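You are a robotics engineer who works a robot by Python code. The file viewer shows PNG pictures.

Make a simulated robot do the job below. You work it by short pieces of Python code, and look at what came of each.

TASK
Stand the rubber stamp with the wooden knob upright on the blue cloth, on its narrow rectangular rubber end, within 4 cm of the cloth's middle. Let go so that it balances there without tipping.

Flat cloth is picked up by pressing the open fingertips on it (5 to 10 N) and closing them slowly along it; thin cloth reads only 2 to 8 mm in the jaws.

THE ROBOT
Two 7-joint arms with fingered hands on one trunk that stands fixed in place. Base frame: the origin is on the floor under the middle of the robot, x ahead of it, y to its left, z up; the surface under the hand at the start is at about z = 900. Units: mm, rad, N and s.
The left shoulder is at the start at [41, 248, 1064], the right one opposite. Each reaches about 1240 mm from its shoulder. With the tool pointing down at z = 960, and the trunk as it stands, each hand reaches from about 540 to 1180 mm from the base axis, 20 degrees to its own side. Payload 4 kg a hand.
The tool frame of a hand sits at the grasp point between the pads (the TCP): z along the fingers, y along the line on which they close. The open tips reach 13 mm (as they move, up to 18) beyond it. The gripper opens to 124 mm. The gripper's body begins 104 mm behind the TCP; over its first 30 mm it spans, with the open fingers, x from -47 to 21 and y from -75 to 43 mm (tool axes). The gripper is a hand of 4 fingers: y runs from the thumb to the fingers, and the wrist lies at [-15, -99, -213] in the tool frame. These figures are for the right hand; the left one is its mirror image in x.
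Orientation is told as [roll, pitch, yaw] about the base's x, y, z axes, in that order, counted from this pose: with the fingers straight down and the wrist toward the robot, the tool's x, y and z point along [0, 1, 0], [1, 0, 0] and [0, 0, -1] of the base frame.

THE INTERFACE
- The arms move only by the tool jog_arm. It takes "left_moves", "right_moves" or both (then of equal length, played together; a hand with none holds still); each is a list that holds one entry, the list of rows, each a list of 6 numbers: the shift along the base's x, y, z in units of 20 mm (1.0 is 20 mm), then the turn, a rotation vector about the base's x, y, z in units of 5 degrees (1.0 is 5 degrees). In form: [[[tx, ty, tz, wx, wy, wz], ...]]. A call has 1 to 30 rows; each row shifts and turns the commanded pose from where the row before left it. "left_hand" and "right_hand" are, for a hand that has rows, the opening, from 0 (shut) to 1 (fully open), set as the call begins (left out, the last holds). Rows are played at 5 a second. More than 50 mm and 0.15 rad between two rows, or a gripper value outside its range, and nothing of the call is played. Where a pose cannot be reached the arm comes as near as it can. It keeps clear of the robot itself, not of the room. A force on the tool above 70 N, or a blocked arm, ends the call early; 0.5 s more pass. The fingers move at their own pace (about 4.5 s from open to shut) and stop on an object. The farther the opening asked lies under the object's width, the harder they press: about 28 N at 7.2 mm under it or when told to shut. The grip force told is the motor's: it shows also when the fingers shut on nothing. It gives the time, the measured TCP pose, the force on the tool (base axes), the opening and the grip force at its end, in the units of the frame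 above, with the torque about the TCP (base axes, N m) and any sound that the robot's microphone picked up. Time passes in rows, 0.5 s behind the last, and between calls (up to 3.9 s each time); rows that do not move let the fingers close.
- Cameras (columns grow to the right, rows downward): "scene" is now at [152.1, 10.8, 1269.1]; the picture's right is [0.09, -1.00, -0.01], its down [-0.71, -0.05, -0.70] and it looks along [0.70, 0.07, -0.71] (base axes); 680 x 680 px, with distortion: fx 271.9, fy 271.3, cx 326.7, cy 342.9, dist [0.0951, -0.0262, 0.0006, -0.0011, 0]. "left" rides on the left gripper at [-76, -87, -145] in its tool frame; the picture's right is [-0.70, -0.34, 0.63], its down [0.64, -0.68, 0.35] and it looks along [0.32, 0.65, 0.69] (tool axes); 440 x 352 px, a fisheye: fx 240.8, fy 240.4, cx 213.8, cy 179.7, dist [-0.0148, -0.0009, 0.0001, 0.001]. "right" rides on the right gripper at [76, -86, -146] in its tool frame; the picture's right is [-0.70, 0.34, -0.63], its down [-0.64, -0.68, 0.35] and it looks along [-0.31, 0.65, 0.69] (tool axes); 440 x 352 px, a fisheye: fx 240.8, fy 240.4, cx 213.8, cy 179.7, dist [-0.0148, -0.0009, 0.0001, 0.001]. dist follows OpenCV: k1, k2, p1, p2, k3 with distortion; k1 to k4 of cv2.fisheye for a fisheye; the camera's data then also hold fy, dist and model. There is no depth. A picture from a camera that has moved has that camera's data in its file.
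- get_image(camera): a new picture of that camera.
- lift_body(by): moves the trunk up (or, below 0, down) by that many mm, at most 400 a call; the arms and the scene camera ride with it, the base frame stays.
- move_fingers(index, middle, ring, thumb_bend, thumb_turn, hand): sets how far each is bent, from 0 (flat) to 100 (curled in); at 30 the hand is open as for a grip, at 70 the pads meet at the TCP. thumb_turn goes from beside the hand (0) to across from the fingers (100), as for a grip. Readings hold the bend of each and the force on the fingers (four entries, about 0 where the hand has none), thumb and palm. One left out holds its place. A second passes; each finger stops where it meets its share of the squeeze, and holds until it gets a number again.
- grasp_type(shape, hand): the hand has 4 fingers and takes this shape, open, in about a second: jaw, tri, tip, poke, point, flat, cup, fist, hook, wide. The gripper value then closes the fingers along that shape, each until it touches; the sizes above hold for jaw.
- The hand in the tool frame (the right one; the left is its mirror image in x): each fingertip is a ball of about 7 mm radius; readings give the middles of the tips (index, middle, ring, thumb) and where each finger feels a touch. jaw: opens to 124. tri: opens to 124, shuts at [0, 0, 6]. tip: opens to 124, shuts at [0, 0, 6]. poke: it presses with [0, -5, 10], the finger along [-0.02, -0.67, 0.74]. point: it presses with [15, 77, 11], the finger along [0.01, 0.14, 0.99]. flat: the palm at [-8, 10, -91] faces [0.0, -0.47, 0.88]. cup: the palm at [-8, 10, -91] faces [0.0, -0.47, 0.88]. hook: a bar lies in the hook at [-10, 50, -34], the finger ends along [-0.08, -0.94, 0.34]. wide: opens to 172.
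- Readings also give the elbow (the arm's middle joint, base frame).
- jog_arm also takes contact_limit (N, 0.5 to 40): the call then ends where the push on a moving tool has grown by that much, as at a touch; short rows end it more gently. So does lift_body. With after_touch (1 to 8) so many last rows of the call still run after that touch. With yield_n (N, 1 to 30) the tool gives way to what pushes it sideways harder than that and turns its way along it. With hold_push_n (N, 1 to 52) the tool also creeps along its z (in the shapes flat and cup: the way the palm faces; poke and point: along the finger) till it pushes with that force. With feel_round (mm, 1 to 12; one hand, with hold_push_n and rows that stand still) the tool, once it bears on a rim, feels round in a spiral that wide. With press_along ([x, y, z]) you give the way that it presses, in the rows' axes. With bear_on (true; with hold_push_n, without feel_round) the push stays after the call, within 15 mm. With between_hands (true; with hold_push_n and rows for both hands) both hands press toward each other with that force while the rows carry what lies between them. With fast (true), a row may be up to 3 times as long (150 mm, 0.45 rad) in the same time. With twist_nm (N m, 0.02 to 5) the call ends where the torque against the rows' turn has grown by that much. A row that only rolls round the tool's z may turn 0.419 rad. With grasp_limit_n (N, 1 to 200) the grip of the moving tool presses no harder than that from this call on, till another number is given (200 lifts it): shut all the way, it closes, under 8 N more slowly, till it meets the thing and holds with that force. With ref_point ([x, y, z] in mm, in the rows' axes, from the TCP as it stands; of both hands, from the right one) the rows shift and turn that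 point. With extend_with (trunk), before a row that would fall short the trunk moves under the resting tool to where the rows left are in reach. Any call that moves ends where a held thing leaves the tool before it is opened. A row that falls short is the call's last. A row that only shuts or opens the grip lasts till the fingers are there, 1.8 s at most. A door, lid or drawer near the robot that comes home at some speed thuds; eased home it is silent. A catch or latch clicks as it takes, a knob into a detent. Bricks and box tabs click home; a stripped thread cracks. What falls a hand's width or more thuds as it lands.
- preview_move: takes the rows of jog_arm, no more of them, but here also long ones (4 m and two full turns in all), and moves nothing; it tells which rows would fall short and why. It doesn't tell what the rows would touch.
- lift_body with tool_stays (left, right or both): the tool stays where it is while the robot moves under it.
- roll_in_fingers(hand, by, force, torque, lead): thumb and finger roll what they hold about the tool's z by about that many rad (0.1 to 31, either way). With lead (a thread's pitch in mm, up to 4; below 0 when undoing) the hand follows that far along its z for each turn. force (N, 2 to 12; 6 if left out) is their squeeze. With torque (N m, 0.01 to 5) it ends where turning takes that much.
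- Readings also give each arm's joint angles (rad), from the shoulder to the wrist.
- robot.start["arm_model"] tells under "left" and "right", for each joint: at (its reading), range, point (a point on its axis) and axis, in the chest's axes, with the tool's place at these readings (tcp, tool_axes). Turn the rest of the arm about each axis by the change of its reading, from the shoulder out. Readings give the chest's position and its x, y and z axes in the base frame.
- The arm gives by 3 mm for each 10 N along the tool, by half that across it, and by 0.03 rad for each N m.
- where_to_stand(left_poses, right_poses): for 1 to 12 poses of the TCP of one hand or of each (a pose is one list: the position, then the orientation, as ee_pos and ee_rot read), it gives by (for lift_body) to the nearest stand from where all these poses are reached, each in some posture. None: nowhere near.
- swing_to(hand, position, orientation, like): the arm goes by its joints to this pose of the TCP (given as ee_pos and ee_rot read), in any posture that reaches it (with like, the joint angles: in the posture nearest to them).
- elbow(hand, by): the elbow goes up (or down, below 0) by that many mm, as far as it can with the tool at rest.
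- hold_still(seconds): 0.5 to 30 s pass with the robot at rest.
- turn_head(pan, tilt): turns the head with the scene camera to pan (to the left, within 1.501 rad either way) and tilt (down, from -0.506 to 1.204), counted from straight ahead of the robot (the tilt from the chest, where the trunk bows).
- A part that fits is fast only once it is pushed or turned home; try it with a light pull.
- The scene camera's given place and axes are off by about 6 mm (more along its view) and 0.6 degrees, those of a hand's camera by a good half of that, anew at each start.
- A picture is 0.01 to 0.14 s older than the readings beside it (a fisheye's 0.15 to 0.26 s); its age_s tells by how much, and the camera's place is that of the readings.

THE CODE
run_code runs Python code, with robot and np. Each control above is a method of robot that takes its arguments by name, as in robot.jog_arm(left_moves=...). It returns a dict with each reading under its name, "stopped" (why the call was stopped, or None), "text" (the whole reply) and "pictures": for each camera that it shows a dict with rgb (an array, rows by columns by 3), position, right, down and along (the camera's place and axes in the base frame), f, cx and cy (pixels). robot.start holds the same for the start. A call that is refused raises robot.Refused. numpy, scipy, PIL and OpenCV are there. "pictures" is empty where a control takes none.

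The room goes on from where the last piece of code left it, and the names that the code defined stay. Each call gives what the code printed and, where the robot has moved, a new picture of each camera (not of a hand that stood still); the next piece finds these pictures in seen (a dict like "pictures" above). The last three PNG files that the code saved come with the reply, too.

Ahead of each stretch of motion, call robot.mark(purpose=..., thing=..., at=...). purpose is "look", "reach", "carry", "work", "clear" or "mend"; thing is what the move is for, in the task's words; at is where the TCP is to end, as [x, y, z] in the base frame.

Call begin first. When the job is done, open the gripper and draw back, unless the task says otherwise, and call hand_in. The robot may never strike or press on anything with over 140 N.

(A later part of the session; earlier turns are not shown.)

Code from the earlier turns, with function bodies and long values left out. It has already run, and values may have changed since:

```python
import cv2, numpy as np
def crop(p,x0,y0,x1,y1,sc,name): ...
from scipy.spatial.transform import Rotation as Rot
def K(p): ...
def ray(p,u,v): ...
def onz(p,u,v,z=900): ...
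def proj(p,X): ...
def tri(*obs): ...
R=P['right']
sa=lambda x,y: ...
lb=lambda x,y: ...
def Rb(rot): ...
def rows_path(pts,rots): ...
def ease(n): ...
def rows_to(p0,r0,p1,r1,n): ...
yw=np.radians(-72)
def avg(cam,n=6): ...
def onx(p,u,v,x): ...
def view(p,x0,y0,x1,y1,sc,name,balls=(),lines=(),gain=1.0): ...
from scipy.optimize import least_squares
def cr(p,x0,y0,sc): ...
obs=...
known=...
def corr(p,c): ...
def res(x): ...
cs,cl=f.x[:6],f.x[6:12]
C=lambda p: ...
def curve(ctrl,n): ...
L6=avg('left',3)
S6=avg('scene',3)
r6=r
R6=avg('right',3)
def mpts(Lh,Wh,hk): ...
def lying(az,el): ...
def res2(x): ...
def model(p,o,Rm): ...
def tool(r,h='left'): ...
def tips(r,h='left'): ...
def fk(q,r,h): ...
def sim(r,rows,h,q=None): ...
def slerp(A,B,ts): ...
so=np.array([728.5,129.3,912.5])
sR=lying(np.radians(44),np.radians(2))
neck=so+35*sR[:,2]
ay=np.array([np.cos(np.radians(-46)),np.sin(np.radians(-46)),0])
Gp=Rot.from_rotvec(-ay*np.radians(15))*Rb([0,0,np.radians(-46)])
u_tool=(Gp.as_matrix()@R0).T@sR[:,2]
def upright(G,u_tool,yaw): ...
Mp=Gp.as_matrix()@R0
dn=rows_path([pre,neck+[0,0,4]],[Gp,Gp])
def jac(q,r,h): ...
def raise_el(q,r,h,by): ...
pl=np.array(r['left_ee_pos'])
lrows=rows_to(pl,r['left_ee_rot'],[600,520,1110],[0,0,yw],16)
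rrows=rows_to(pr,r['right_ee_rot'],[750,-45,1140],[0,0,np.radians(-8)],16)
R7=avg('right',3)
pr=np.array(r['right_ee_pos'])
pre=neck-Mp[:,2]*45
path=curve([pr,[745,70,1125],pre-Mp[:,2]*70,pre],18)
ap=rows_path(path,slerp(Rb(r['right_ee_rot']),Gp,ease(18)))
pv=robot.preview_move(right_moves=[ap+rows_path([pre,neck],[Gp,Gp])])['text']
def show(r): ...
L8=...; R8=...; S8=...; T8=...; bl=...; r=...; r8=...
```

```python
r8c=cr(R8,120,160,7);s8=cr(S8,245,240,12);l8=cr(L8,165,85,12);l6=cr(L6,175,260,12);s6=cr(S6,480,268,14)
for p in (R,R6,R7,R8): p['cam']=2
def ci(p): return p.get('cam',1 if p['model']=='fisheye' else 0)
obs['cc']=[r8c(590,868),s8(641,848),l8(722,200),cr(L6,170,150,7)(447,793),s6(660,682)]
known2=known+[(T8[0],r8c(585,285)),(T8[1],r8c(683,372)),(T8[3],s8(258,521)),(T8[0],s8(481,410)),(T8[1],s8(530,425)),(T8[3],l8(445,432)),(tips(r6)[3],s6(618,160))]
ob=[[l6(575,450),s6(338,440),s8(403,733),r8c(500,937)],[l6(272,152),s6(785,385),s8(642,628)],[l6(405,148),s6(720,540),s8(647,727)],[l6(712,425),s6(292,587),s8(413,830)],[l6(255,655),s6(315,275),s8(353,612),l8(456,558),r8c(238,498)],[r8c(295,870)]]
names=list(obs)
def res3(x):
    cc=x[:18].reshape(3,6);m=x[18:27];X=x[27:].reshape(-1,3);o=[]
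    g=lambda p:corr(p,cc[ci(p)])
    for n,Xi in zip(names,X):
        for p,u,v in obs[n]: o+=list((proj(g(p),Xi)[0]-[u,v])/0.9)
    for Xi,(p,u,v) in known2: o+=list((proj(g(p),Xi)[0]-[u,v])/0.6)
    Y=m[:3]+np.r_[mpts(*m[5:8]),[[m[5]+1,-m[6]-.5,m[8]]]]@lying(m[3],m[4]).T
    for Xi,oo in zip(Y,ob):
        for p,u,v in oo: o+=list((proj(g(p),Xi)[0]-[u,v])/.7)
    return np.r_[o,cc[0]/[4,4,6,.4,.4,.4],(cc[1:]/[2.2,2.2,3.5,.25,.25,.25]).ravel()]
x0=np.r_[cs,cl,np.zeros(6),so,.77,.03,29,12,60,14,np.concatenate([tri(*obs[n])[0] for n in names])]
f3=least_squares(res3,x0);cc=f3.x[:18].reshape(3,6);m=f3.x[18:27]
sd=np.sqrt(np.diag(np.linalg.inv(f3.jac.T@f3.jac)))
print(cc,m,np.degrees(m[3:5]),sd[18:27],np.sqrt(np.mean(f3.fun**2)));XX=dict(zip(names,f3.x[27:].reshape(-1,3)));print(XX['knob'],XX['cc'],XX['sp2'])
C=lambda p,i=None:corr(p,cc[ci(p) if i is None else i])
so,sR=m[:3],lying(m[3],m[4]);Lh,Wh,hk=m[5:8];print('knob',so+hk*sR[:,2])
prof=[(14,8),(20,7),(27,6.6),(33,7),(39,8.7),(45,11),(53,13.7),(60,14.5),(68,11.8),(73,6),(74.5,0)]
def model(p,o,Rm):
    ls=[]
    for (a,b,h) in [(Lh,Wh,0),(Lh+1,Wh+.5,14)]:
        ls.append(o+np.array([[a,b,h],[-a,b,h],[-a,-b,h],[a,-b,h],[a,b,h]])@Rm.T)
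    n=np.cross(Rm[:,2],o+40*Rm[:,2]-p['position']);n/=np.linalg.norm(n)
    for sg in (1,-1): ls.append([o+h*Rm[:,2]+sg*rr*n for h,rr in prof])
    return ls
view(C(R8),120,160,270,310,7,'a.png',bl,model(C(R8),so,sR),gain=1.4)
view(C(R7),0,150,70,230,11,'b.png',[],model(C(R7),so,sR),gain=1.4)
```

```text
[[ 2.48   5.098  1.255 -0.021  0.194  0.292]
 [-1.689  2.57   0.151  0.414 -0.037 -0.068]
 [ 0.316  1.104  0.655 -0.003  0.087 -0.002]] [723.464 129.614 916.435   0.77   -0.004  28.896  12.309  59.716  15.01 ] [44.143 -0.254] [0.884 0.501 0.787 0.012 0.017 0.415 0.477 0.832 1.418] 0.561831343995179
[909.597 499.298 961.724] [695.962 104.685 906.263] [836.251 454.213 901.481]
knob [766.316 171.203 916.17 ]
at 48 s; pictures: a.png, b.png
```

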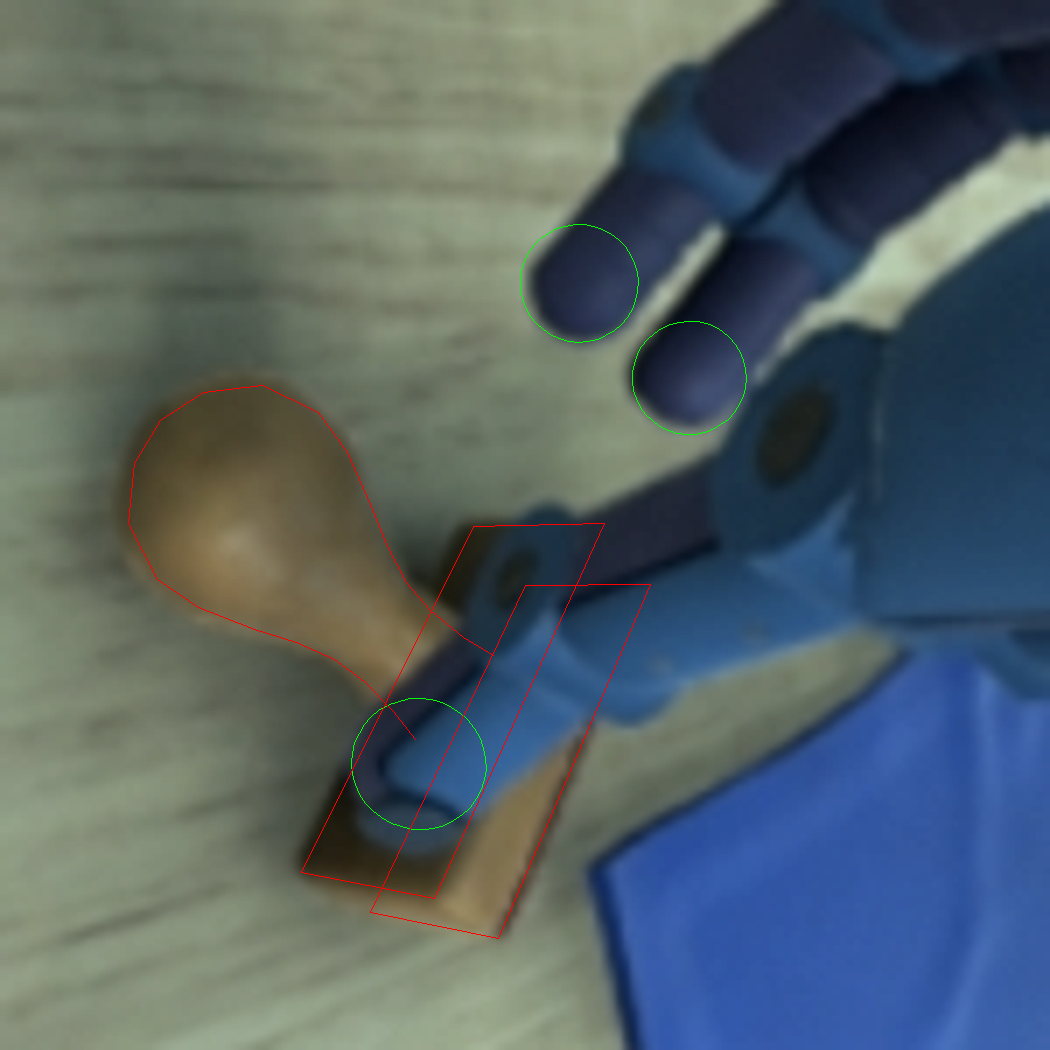

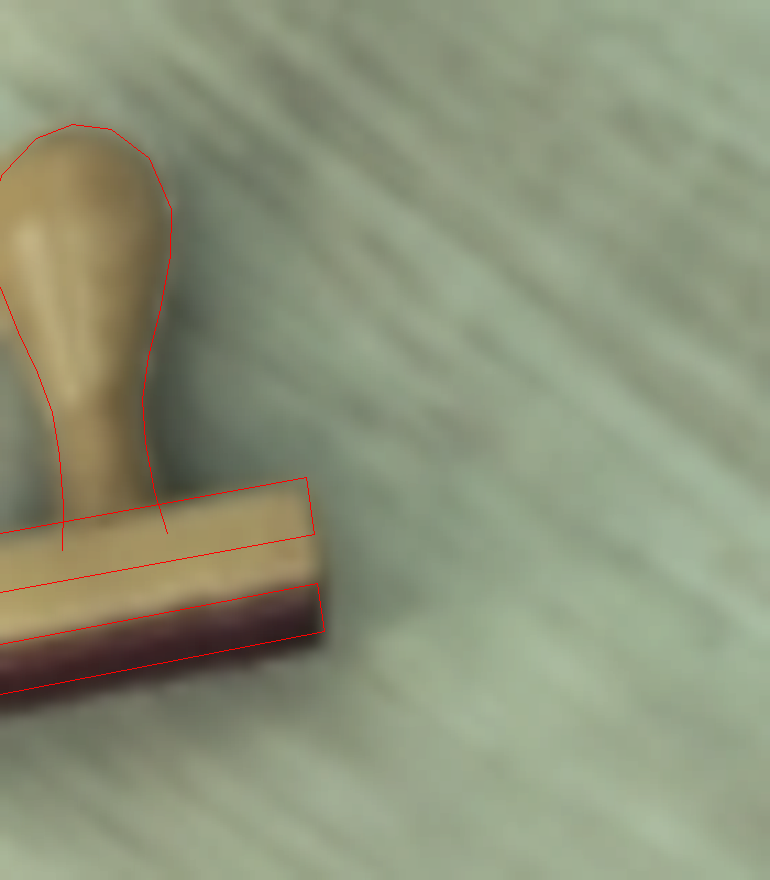

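```python
robot.mark(purpose="mend",thing="fallen rubber stamp, by its neck",at=[747,153,917])
r=robot.move_fingers(index=42,middle=42,thumb_bend=78,hand='right')
show(r)
S9=avg('scene',2);R9=avg('right',1);r9=r
T9=tips(r,'right');bl=[(T9[i],7) for i in (0,1,3)]
view(C(R9),140,130,300,290,6,'a.png',bl,gain=1.6)
view(C(S9),235,220,325,320,10,'b.png',bl,gain=1.3)
```

```text
time: 49.4
right_ee_pos: [762.6, 160.6, 959.3]
right_ee_rot: [-0.26, 0.002, -0.798]
right_force: [0.0, -0.8, 1.0]
right_mean force: [-0.06, -0.07, -0.19]
right_torque: [-0.02, 0.01, -0.01]
right_opening: 23.5
right_finger_force: 0.1
right_shape: fingers
right_bend: [42.0, 42.0, 95.0, 78.0, 100.0]
right_finger forces: [0.0, 0.1, 0.0, 0.0, 0.1, 0.0]
right_fingertips: [[7.7, 50.4, 4.8], [-8.8, 50.5, 6.1], [-23.9, -9.8, -67.0], [5.9, 12.0, 5.2]]
right_joint angles: [2.098, -0.056, -1.864, 1.271, -1.607, 1.885, -1.236]
right_elbow: [528.7, -183.5, 1239.4]
stops so far: 1
at 51 s; pictures: scene, right, a.png, b.png
```

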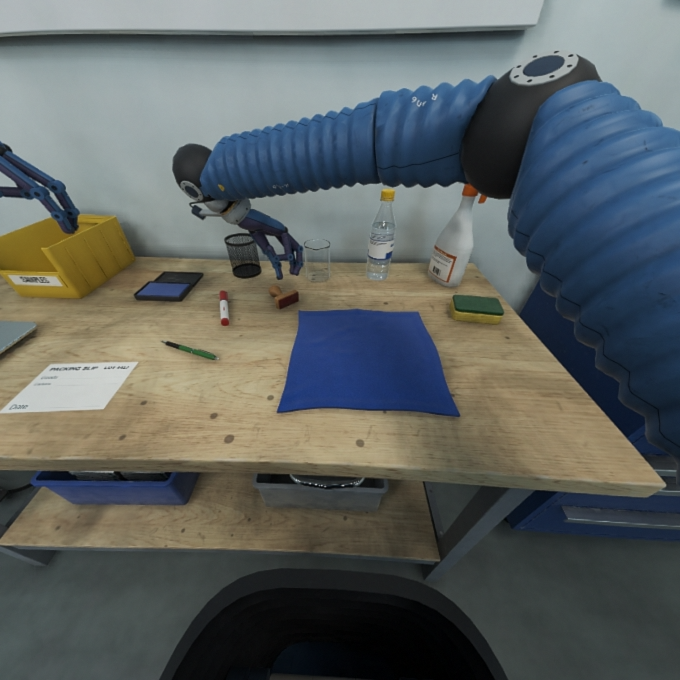

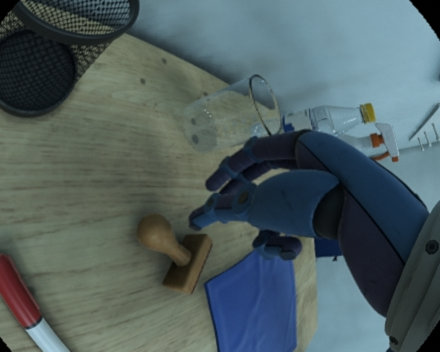

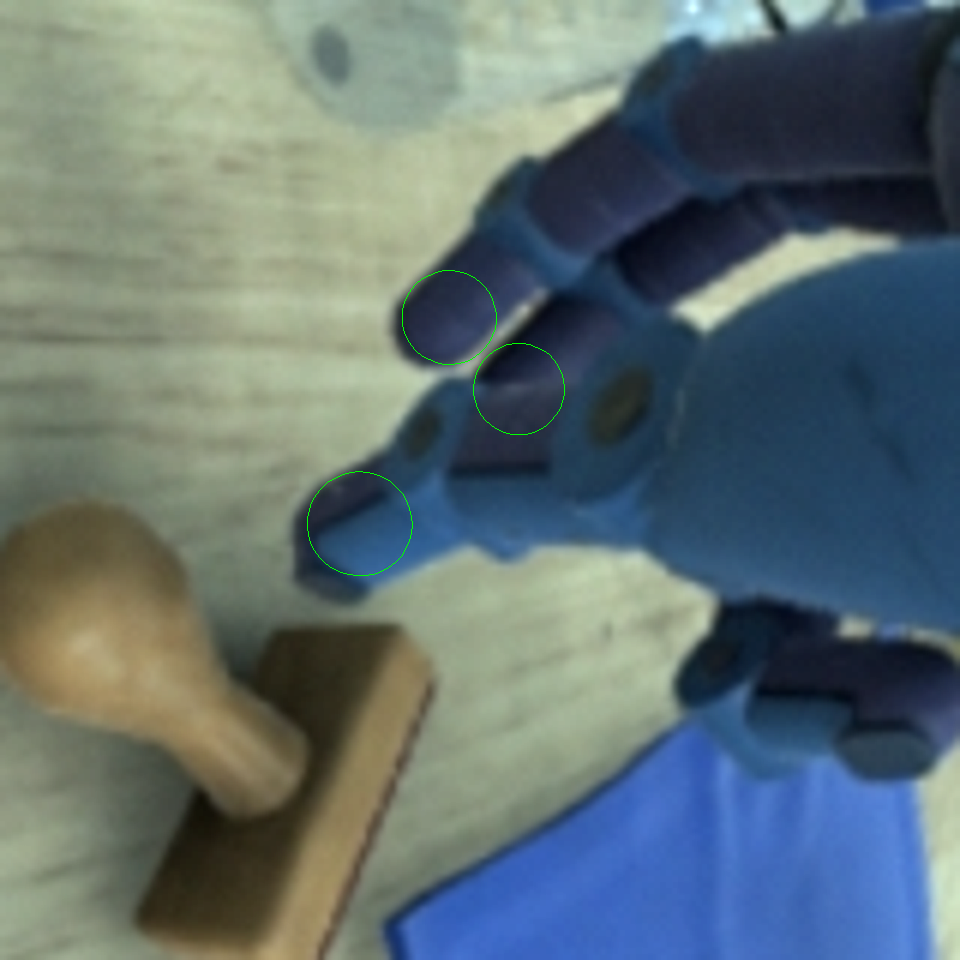

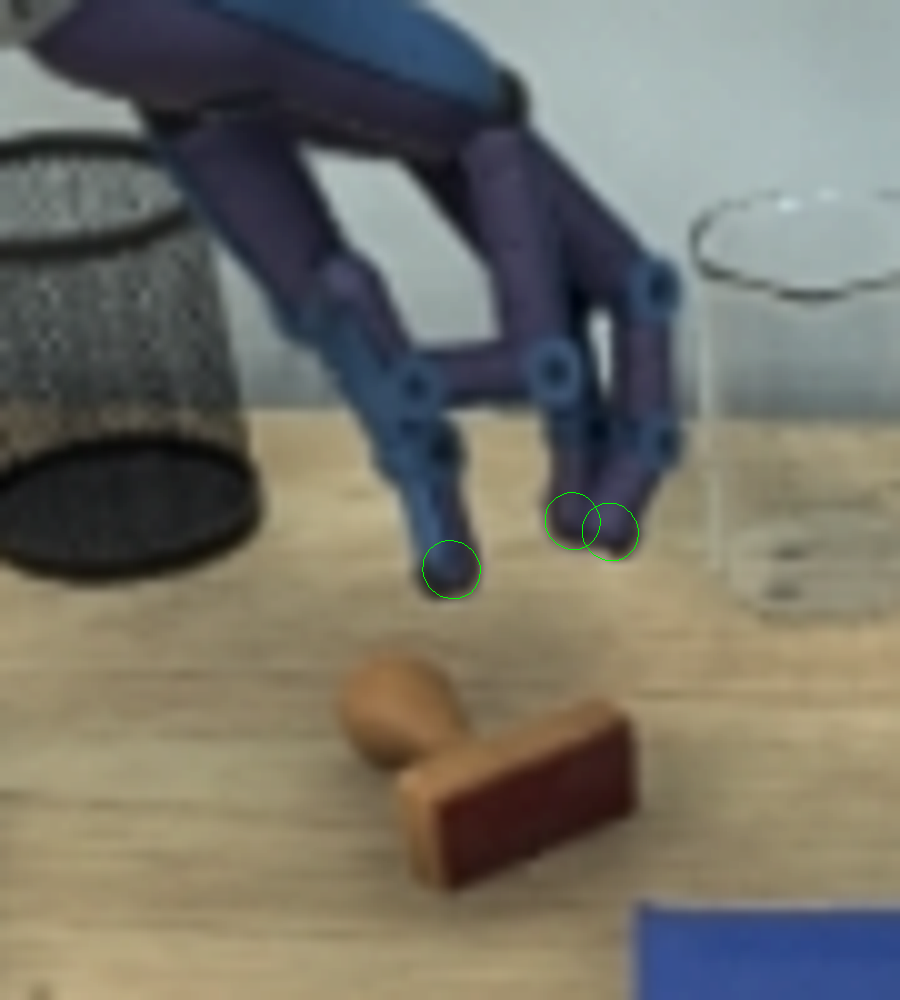

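```python
r9c=cr(C(R9),140,130,6);s9=cr(C(S9),235,220,10)
p,M=tool(r9,'right')
for n,a,b in [('thumb IP',(464,478),(420,455)),('thumb tip',(350,530),(447,568)),('index DIP',(535,230),(585,432)),('index tip',(441,319),(574,518))]:
    X,e=tri(r9c(*a),s9(*b));print(n,(M.T@(X-p)).round(1),e)
p,M=tool(r8,'right');r8k=cr(C(R8),120,160,7);s8k=cr(C(S8),245,240,12)
for n,a,b in [('thumb IP',(568,628),(275,378)),('thumb tip',(419,765),(258,521)),('index DIP',(692,145),(510,315)),('index tip',(585,285),(481,410))]:
    X,e=tri(r8k(*a),s8k(*b));print('before',n,(M.T@(X-p)).round(1),e)
p,M=tool(r9,'right')
def ontool(pp,u,v,x):
    o,d=ray(pp,u,v);o=M.T@(o-p);d=M.T@d;return o+d*(x-o[0])/d[0]
print('ring PIP cap',ontool(*s9(555,370),-33),'ring DIP cap',ontool(*s9(415,385),-32),'mid PIP',ontool(*s9(657,287),-16),'mid DIP',ontool(*s9(657,440),-16),'ring MCP',ontool(*s9(497,100),-28))
view(C(R9),125,200,235,305,9,'a.png',[],model(C(R9),so,sR),gain=1.6)
```

```text
thumb IP [  7.5  11.1 -21.3] [2.0, 2.0]
thumb tip [ 6.5 10.8  5.1] [0.5, 0.5]
index DIP [  9.   59.9 -13.3] [1.6, 1.6]
index tip [ 8.  50.6  5.1] [1.0, 1.0]
before thumb IP [  2.8 -17.5 -16.2] [1.3, 1.3]
before thumb tip [ -0.4 -30.4   7.3] [0.2, 0.2]
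before index DIP [ 11.1  43.9 -11.2] [0.3, 0.3]
before index tip [ 8.3 29.9  4.4] [0.2, 0.2]
ring PIP cap [-33.     31.123 -39.956] ring DIP cap [-32.     -5.102 -46.196] mid PIP [-16.     75.411 -47.068] mid DIP [-16.     65.655 -12.883] ring MCP [-28.     35.981 -97.255]
at 51 s; pictures: a.png
```

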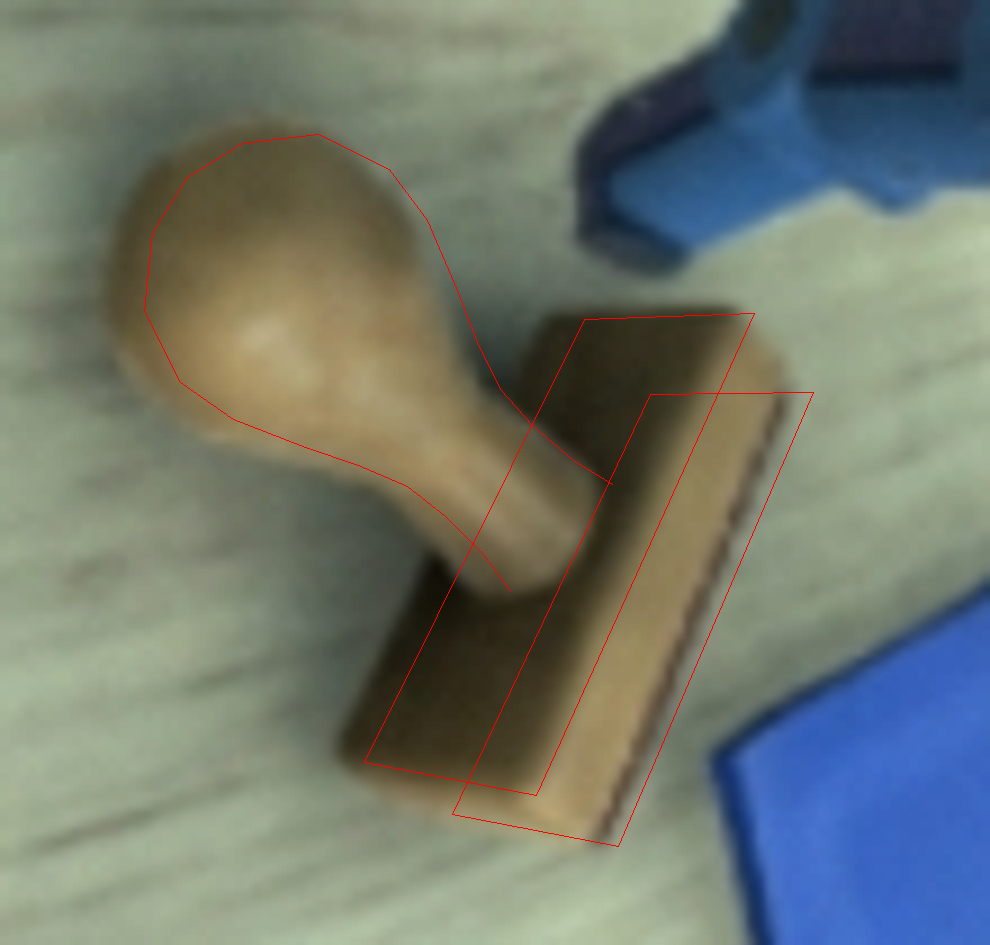

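```python
so=np.array([724.8,130.5,914.6]);sR=lying(np.radians(44.1),np.radians(1))
N=so+33.5*sR[:,2]
r=robot.move_fingers(thumb_bend=75,hand='right');print(r['right_fingertips'])
pr=np.mean([r['right_ee_pos'],r8['right_ee_pos'],r9['right_ee_pos']],0)
a=N-24*ay-Mp[:,2]*9
robot.mark(purpose="mend",thing="fallen rubber stamp, by its neck",at=[float(v) for v in N-22*ay])
path=curve([pr,a-Mp[:,2]*25-2*ay,a],8)
r=robot.jog_arm(right_moves=[rows_path(path,[Gp]*9)+[[0]*6]*2],grasp_limit_n=10)
print(r['right_ee_pos'],a,r['right_mean force'],r['right_finger forces'],r['stopped'])
if not r['stopped'] and max(r['right_finger forces'])<1:
    st=(Mp[:,2]*1.2+ay*0.25)/20
    r=robot.jog_arm(right_moves=[[[*map(float,st),0,0,0]]*10],contact_limit=2.0)
show(r)
S10=avg('scene',1);R10=avg('right',1);r10=r
T10=tips(r,'right');bl=[(T10[i],7) for i in (0,1,3)];print(T10)
view(C(R10),140,130,300,290,6,'a.png',bl,gain=1.6)
view(C(S10),245,250,325,325,12,'b.png',bl,gain=1.3)
```

```text
[[7.7, 50.4, 4.8], [-8.8, 50.5, 6.1], [-23.9, -9.8, -67.0], [4.5, 4.3, 6.0]]
[734.0, 172.4, 921.5] [733.857 172.692 923.878] [0.11, 0.29, -0.01] [0.1, 0.0, 0.1, 0.1, 0.0, 0.1] None
time: 59.1
right_ee_pos: [734.1, 170.2, 914.8]
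right_ee_rot: [-0.26, 0.0, -0.799]
right_force: [-0.3, -1.0, 0.0]
right_torque: [0.01, -0.03, 0.0]
right_opening: 31.4
right_finger_force: 0.5
right_shape: fingers
right_bend: [42.0, 42.0, 95.0, 74.0, 100.0]
right_finger forces: [0.8, 0.1, 0.0, 0.0, 0.0, 0.0]
right_fingertips: [[9.5, 50.4, 5.5], [-8.8, 50.5, 6.1], [-23.9, -9.8, -67.0], [4.5, 3.5, 6.1]]
right_touch: [[12.9, 51.8, 13.8], -, -, -]
right_joint angles: [1.967, -0.037, -1.759, 1.347, -1.731, 1.967, -1.15]
right_elbow: [543.5, -194.1, 1184.4]
right joints allow a turn about the tool's z of: [0.873, -1.92]
stops so far: 1
stopped in row 8 (right hand): the force on the tool changed by as much as was asked; the commanded pose now lies on the row's line, as far along as the tool got
[[774.816 139.497 907.043]
 [762.101 126.984 911.167]
 [723.057 173.128 985.692]
 [738.534 169.631 907.748]]
at 60 s; pictures: scene, right, a.png, b.png
```

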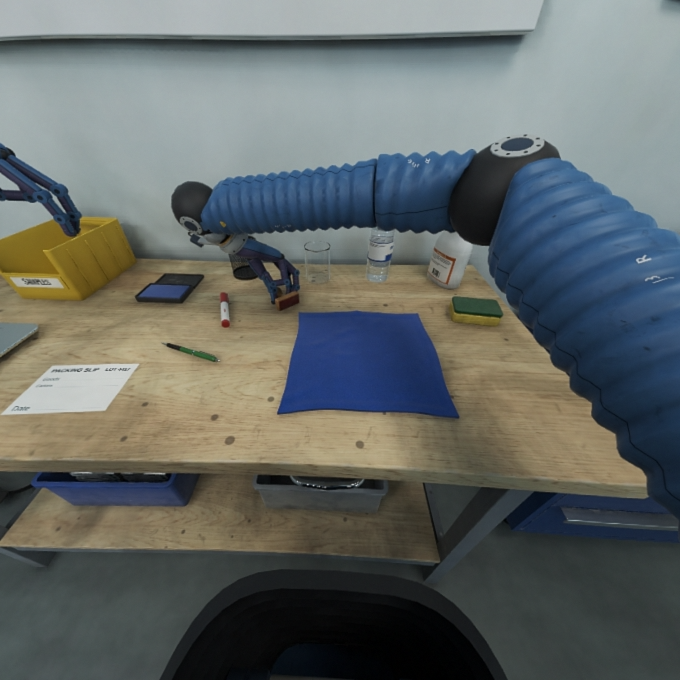

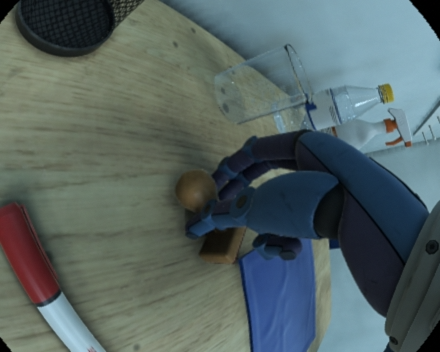

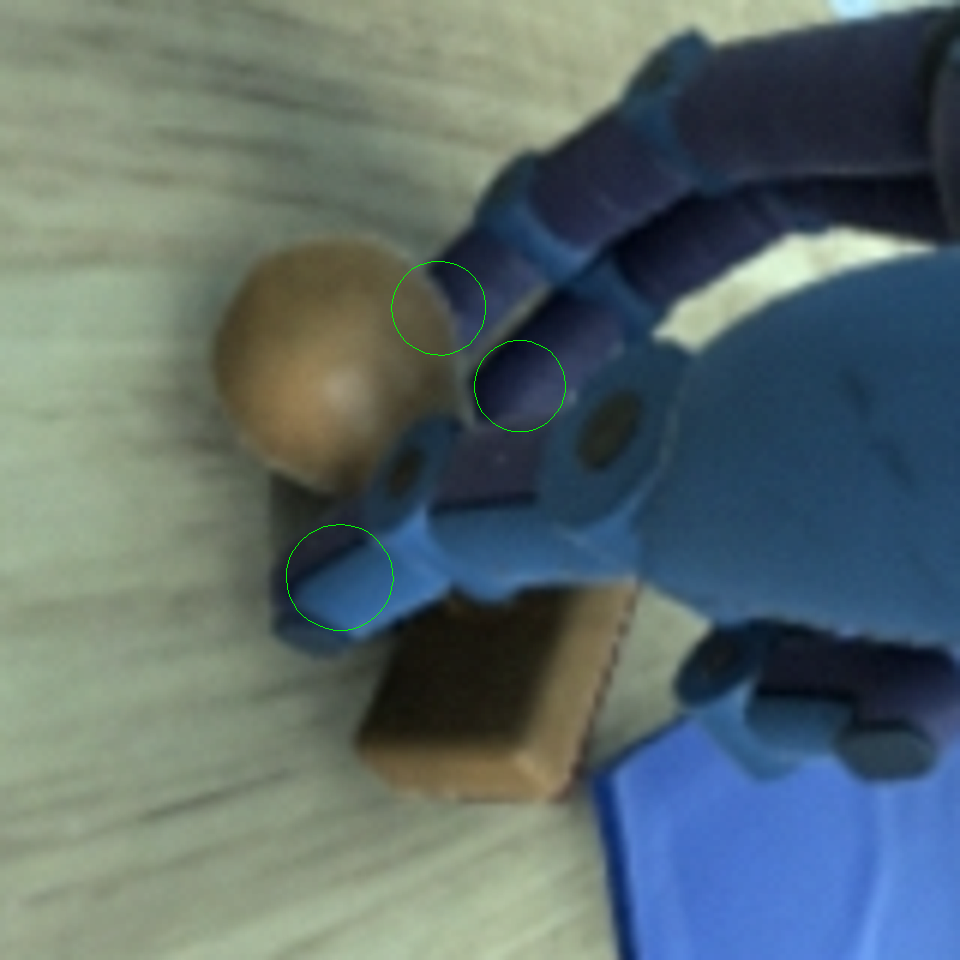

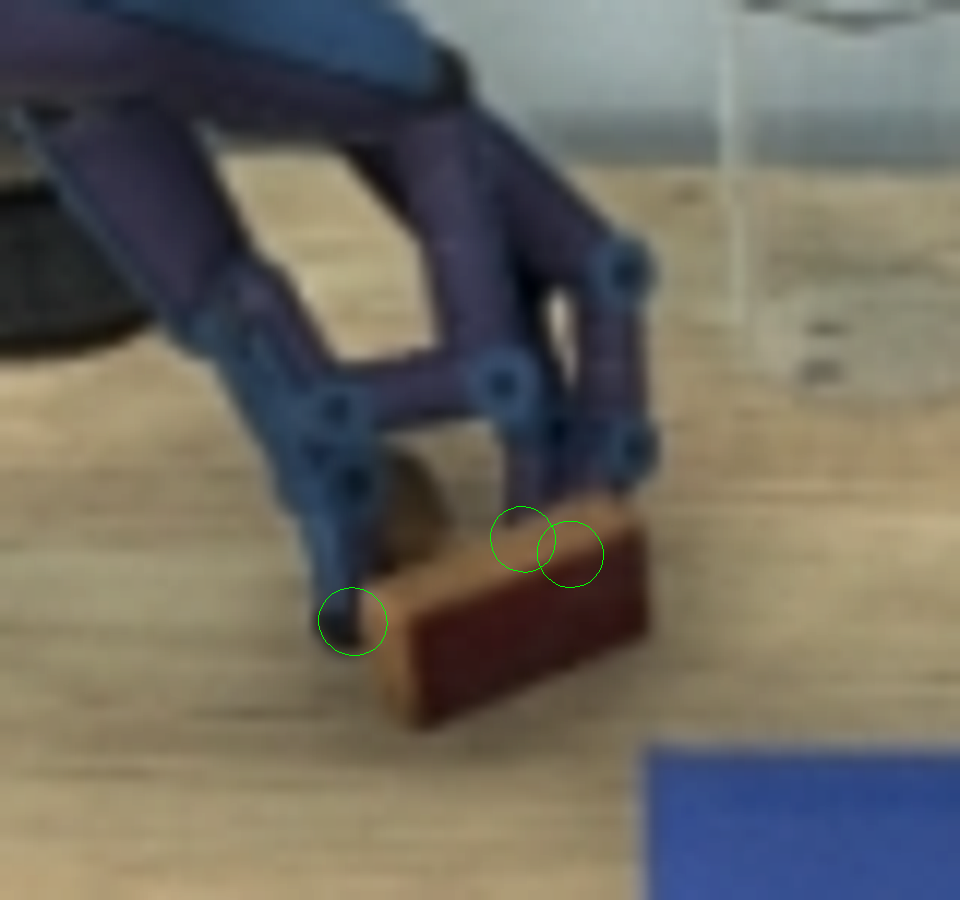

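```python
def brief(r): print(r['time'],r['stopped'],r['right_ee_pos'],r['right_ee_rot'],'F',r.get('right_mean force',r['right_force']),'\n bend',r['right_bend'],'ff',r['right_finger forces'],'\n tips',r['right_fingertips'],'\n touch',r.get('right_touch'),'elbow',r['right_elbow'])
r=robot.move_fingers(index=61,middle=57,hand='right');brief(r)
r=robot.hold_still(seconds=1.0);brief(r)
S11=avg('scene',1);R11=avg('right',1);r11=r
T11=tips(r,'right');bl=[(T11[i],7) for i in (0,1,3)]
view(C(R11),140,130,300,290,6,'a.png',bl,gain=1.6)
view(C(S11),245,250,325,325,12,'b.png',bl,gain=1.3)
```

```text
63.8 None [734.3, 170.0, 915.1] [-0.26, 0.0, -0.799] F [0.11, -0.3, 1.61] 
 bend [47.0, 54.0, 95.0, 74.0, 100.0] ff [2.2, 0.5, 0.0, 0.1, 0.5, 0.0] 
 tips [[11.7, 43.0, 4.7], [-9.5, 30.7, 4.6], [-23.9, -9.8, -67.0], [4.5, 3.5, 6.1]] 
 touch [[15.4, 41.9, 13.0], [-7.6, 25.3, 4.1], None, [6.1, 12.9, -1.4]] elbow [543.5, -194.1, 1184.4]
65.2 None [734.2, 170.1, 915.1] [-0.26, 0.0, -0.799] F [0.15, -0.72, 2.18] 
 bend [47.0, 56.0, 95.0, 75.0, 100.0] ff [3.4, 2.0, 0.1, 0.1, 2.7, 0.0] 
 tips [[11.7, 43.0, 4.7], [-9.6, 28.0, 4.4], [-23.9, -9.8, -67.0], [6.2, 4.4, 5.3]] 
 touch [[14.5, 41.5, 9.8], [-7.5, 23.2, 2.5], None, [4.1, 12.2, -2.1]] elbow [543.5, -194.1, 1184.4]
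at 67 s; pictures: scene, right, a.png, b.png
```

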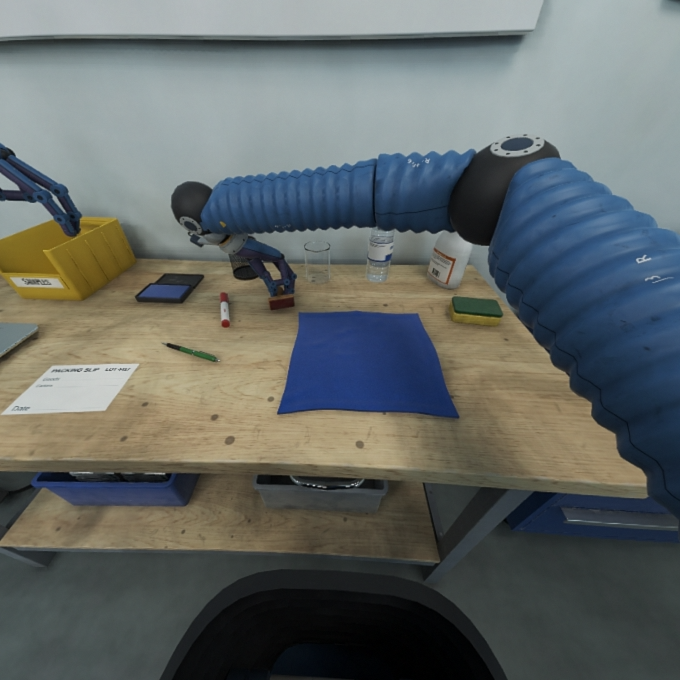

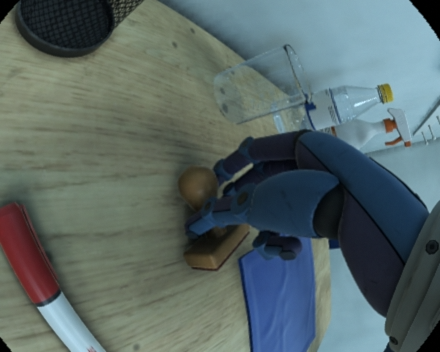

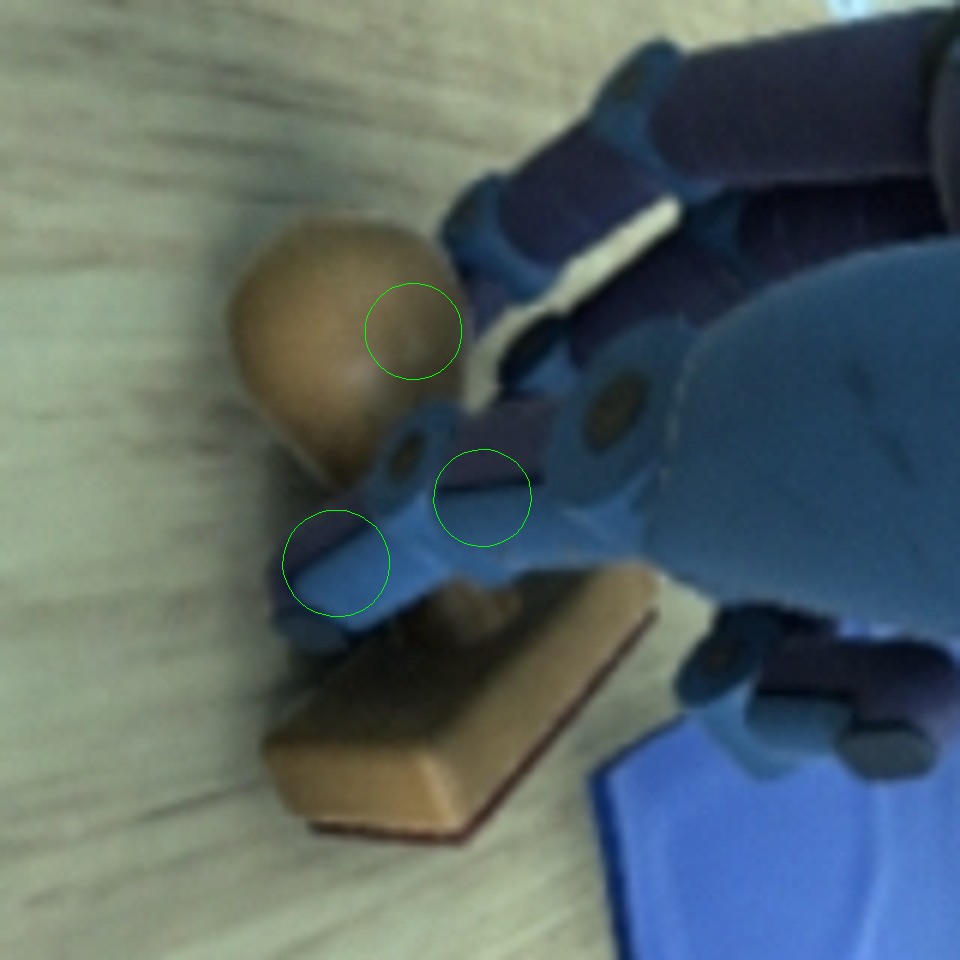

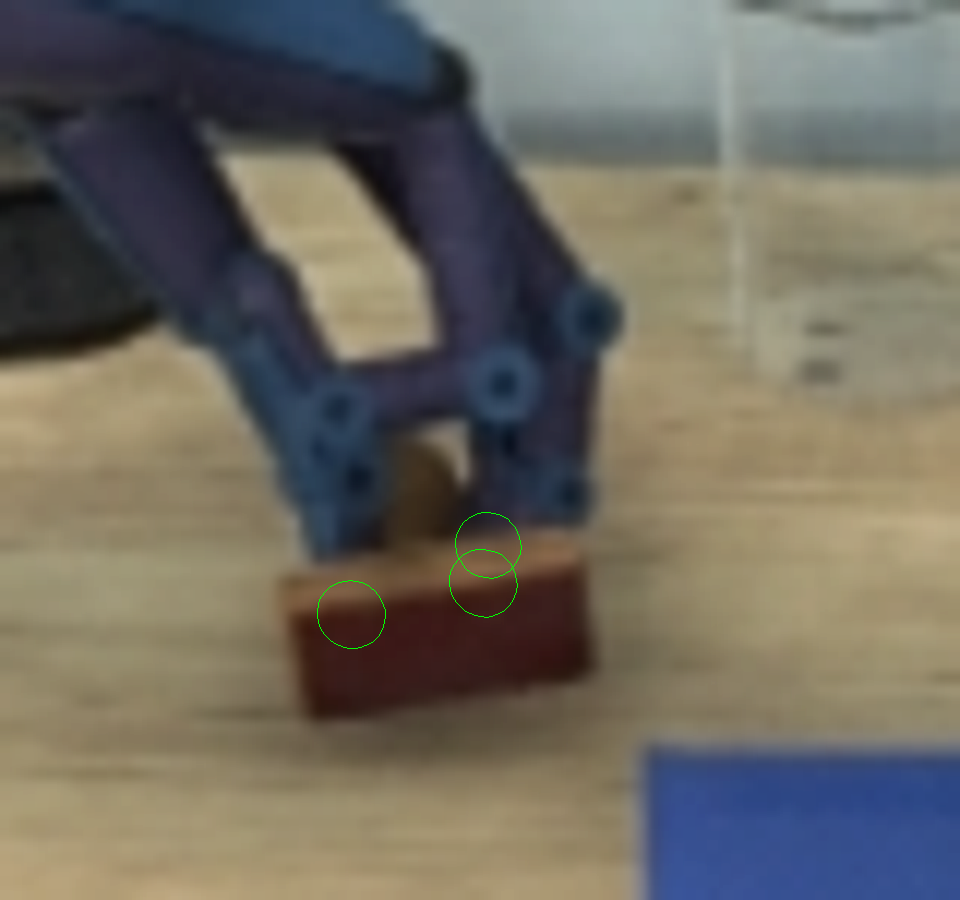

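```python
r=robot.jog_arm(right_moves=[[[0,0,1.5/20,0,0,0]]]);brief(r)
r=robot.move_fingers(index=57,middle=54.5,hand='right');brief(r)
S11=robot.get_image(camera='scene')['pictures']['scene'];R11=robot.get_image(camera='right')['pictures']['right'];r11=r
T11=tips(r,'right');bl=[(T11[i],7) for i in (0,1,3)]
view(C(R11,2),140,130,300,290,6,'a.png',bl,gain=1.6)
view(C(S11),245,250,325,325,12,'b.png',bl,gain=1.3)
```

```text
69.2 None [733.8, 169.3, 916.4] [-0.26, 0.002, -0.799] F [0.4, -0.2, -0.3] 
 bend [48.0, 56.0, 95.0, 74.0, 100.0] ff [1.0, 0.6, 0.0, 0.0, 0.7, 0.1] 
 tips [[11.7, 43.0, 4.7], [-9.6, 29.6, 5.7], [-23.9, -9.8, -67.0], [5.1, 3.4, 6.1]] 
 touch [[15.0, 40.9, 11.2], [-7.8, 23.3, 2.6], None, [3.9, 10.8, -1.4]] elbow [543.5, -194.1, 1184.4]
70.9 None [733.7, 169.3, 916.2] [-0.26, 0.003, -0.798] F [0.08, 0.04, 0.03] 
 bend [52.0, 54.0, 95.0, 74.0, 100.0] ff [0.4, 0.0, 0.1, 0.0, 0.4, 0.1] 
 tips [[6.9, 34.0, 4.9], [-9.0, 31.7, 3.2], [-23.9, -9.8, -67.0], [4.6, 1.9, 5.6]] 
 touch [[9.7, 29.8, 1.1], None, None, [5.5, 11.2, -3.0]] elbow [545.5, -193.4, 1188.0]
at 72 s; pictures: scene, right, a.png, b.png
```

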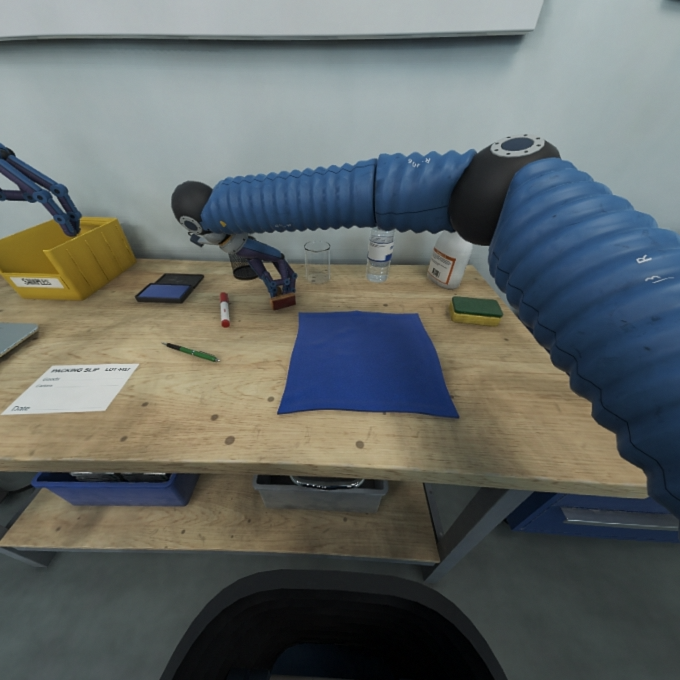

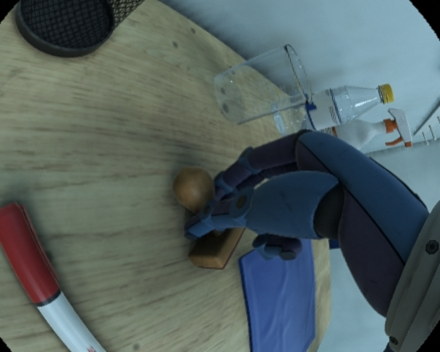

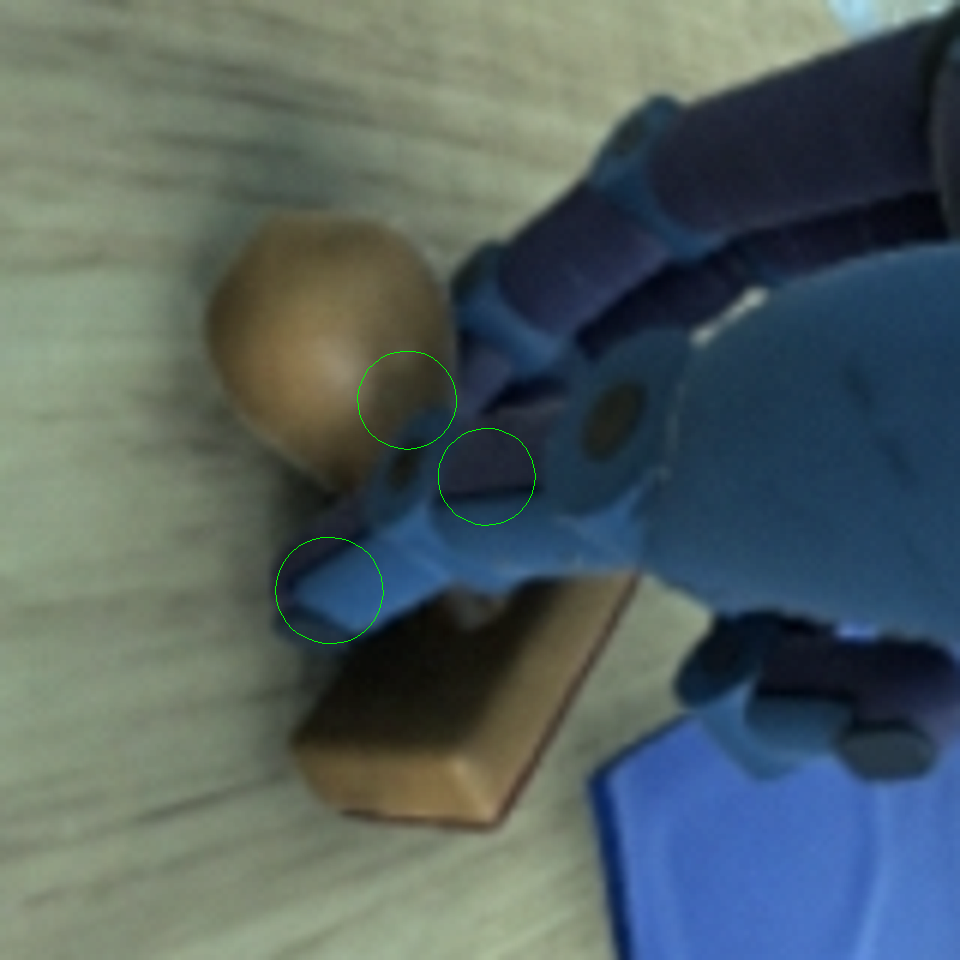

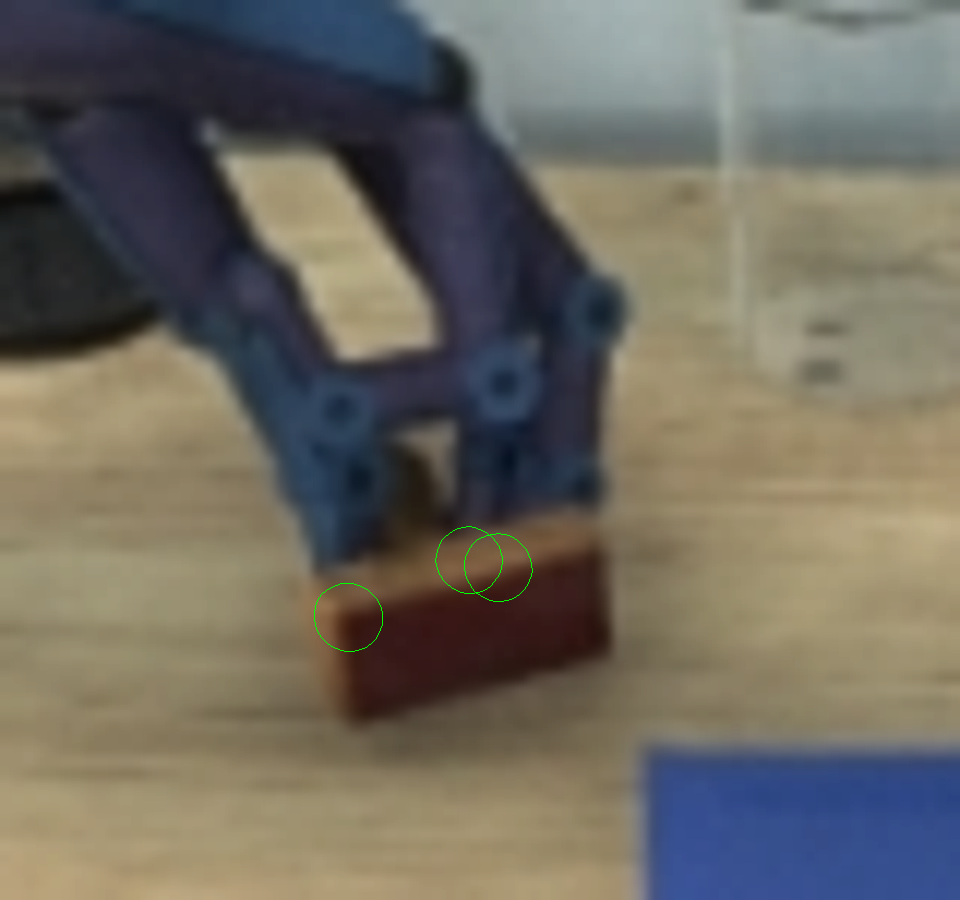

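```python
r=robot.hold_still(seconds=0.5);brief(r)
def snap(c):
    p=robot.get_image(camera=c)['pictures'][c]
    if c=='right': p['cam']=2
    return p
S12=snap('scene');R12=snap('right');L12=snap('left');r12=r
view(C(R12),140,130,300,290,6,'a.png',gain=1.6)
view(C(S12),245,250,325,325,12,'b.png',gain=1.3)
view(C(L12),165,85,245,155,12,'c.png',gain=1.3)
```

```text
74.8 None [733.8, 169.4, 916.4] [-0.26, 0.002, -0.798] F [0.14, 0.2, 0.38] 
 bend [54.0, 54.0, 95.0, 75.0, 100.0] ff [3.5, 0.0, 0.0, 0.1, 2.7, 0.0] 
 tips [[3.9, 32.4, 7.2], [-9.1, 32.3, 4.4], [-23.9, -9.8, -67.0], [6.3, 6.6, 6.0]] 
 touch [[5.2, 30.5, 5.0], None, None, [6.2, 13.0, -2.4]] elbow [543.9, -197.7, 1188.6]
at 77 s; pictures: scene, a.png, b.png, c.png
```

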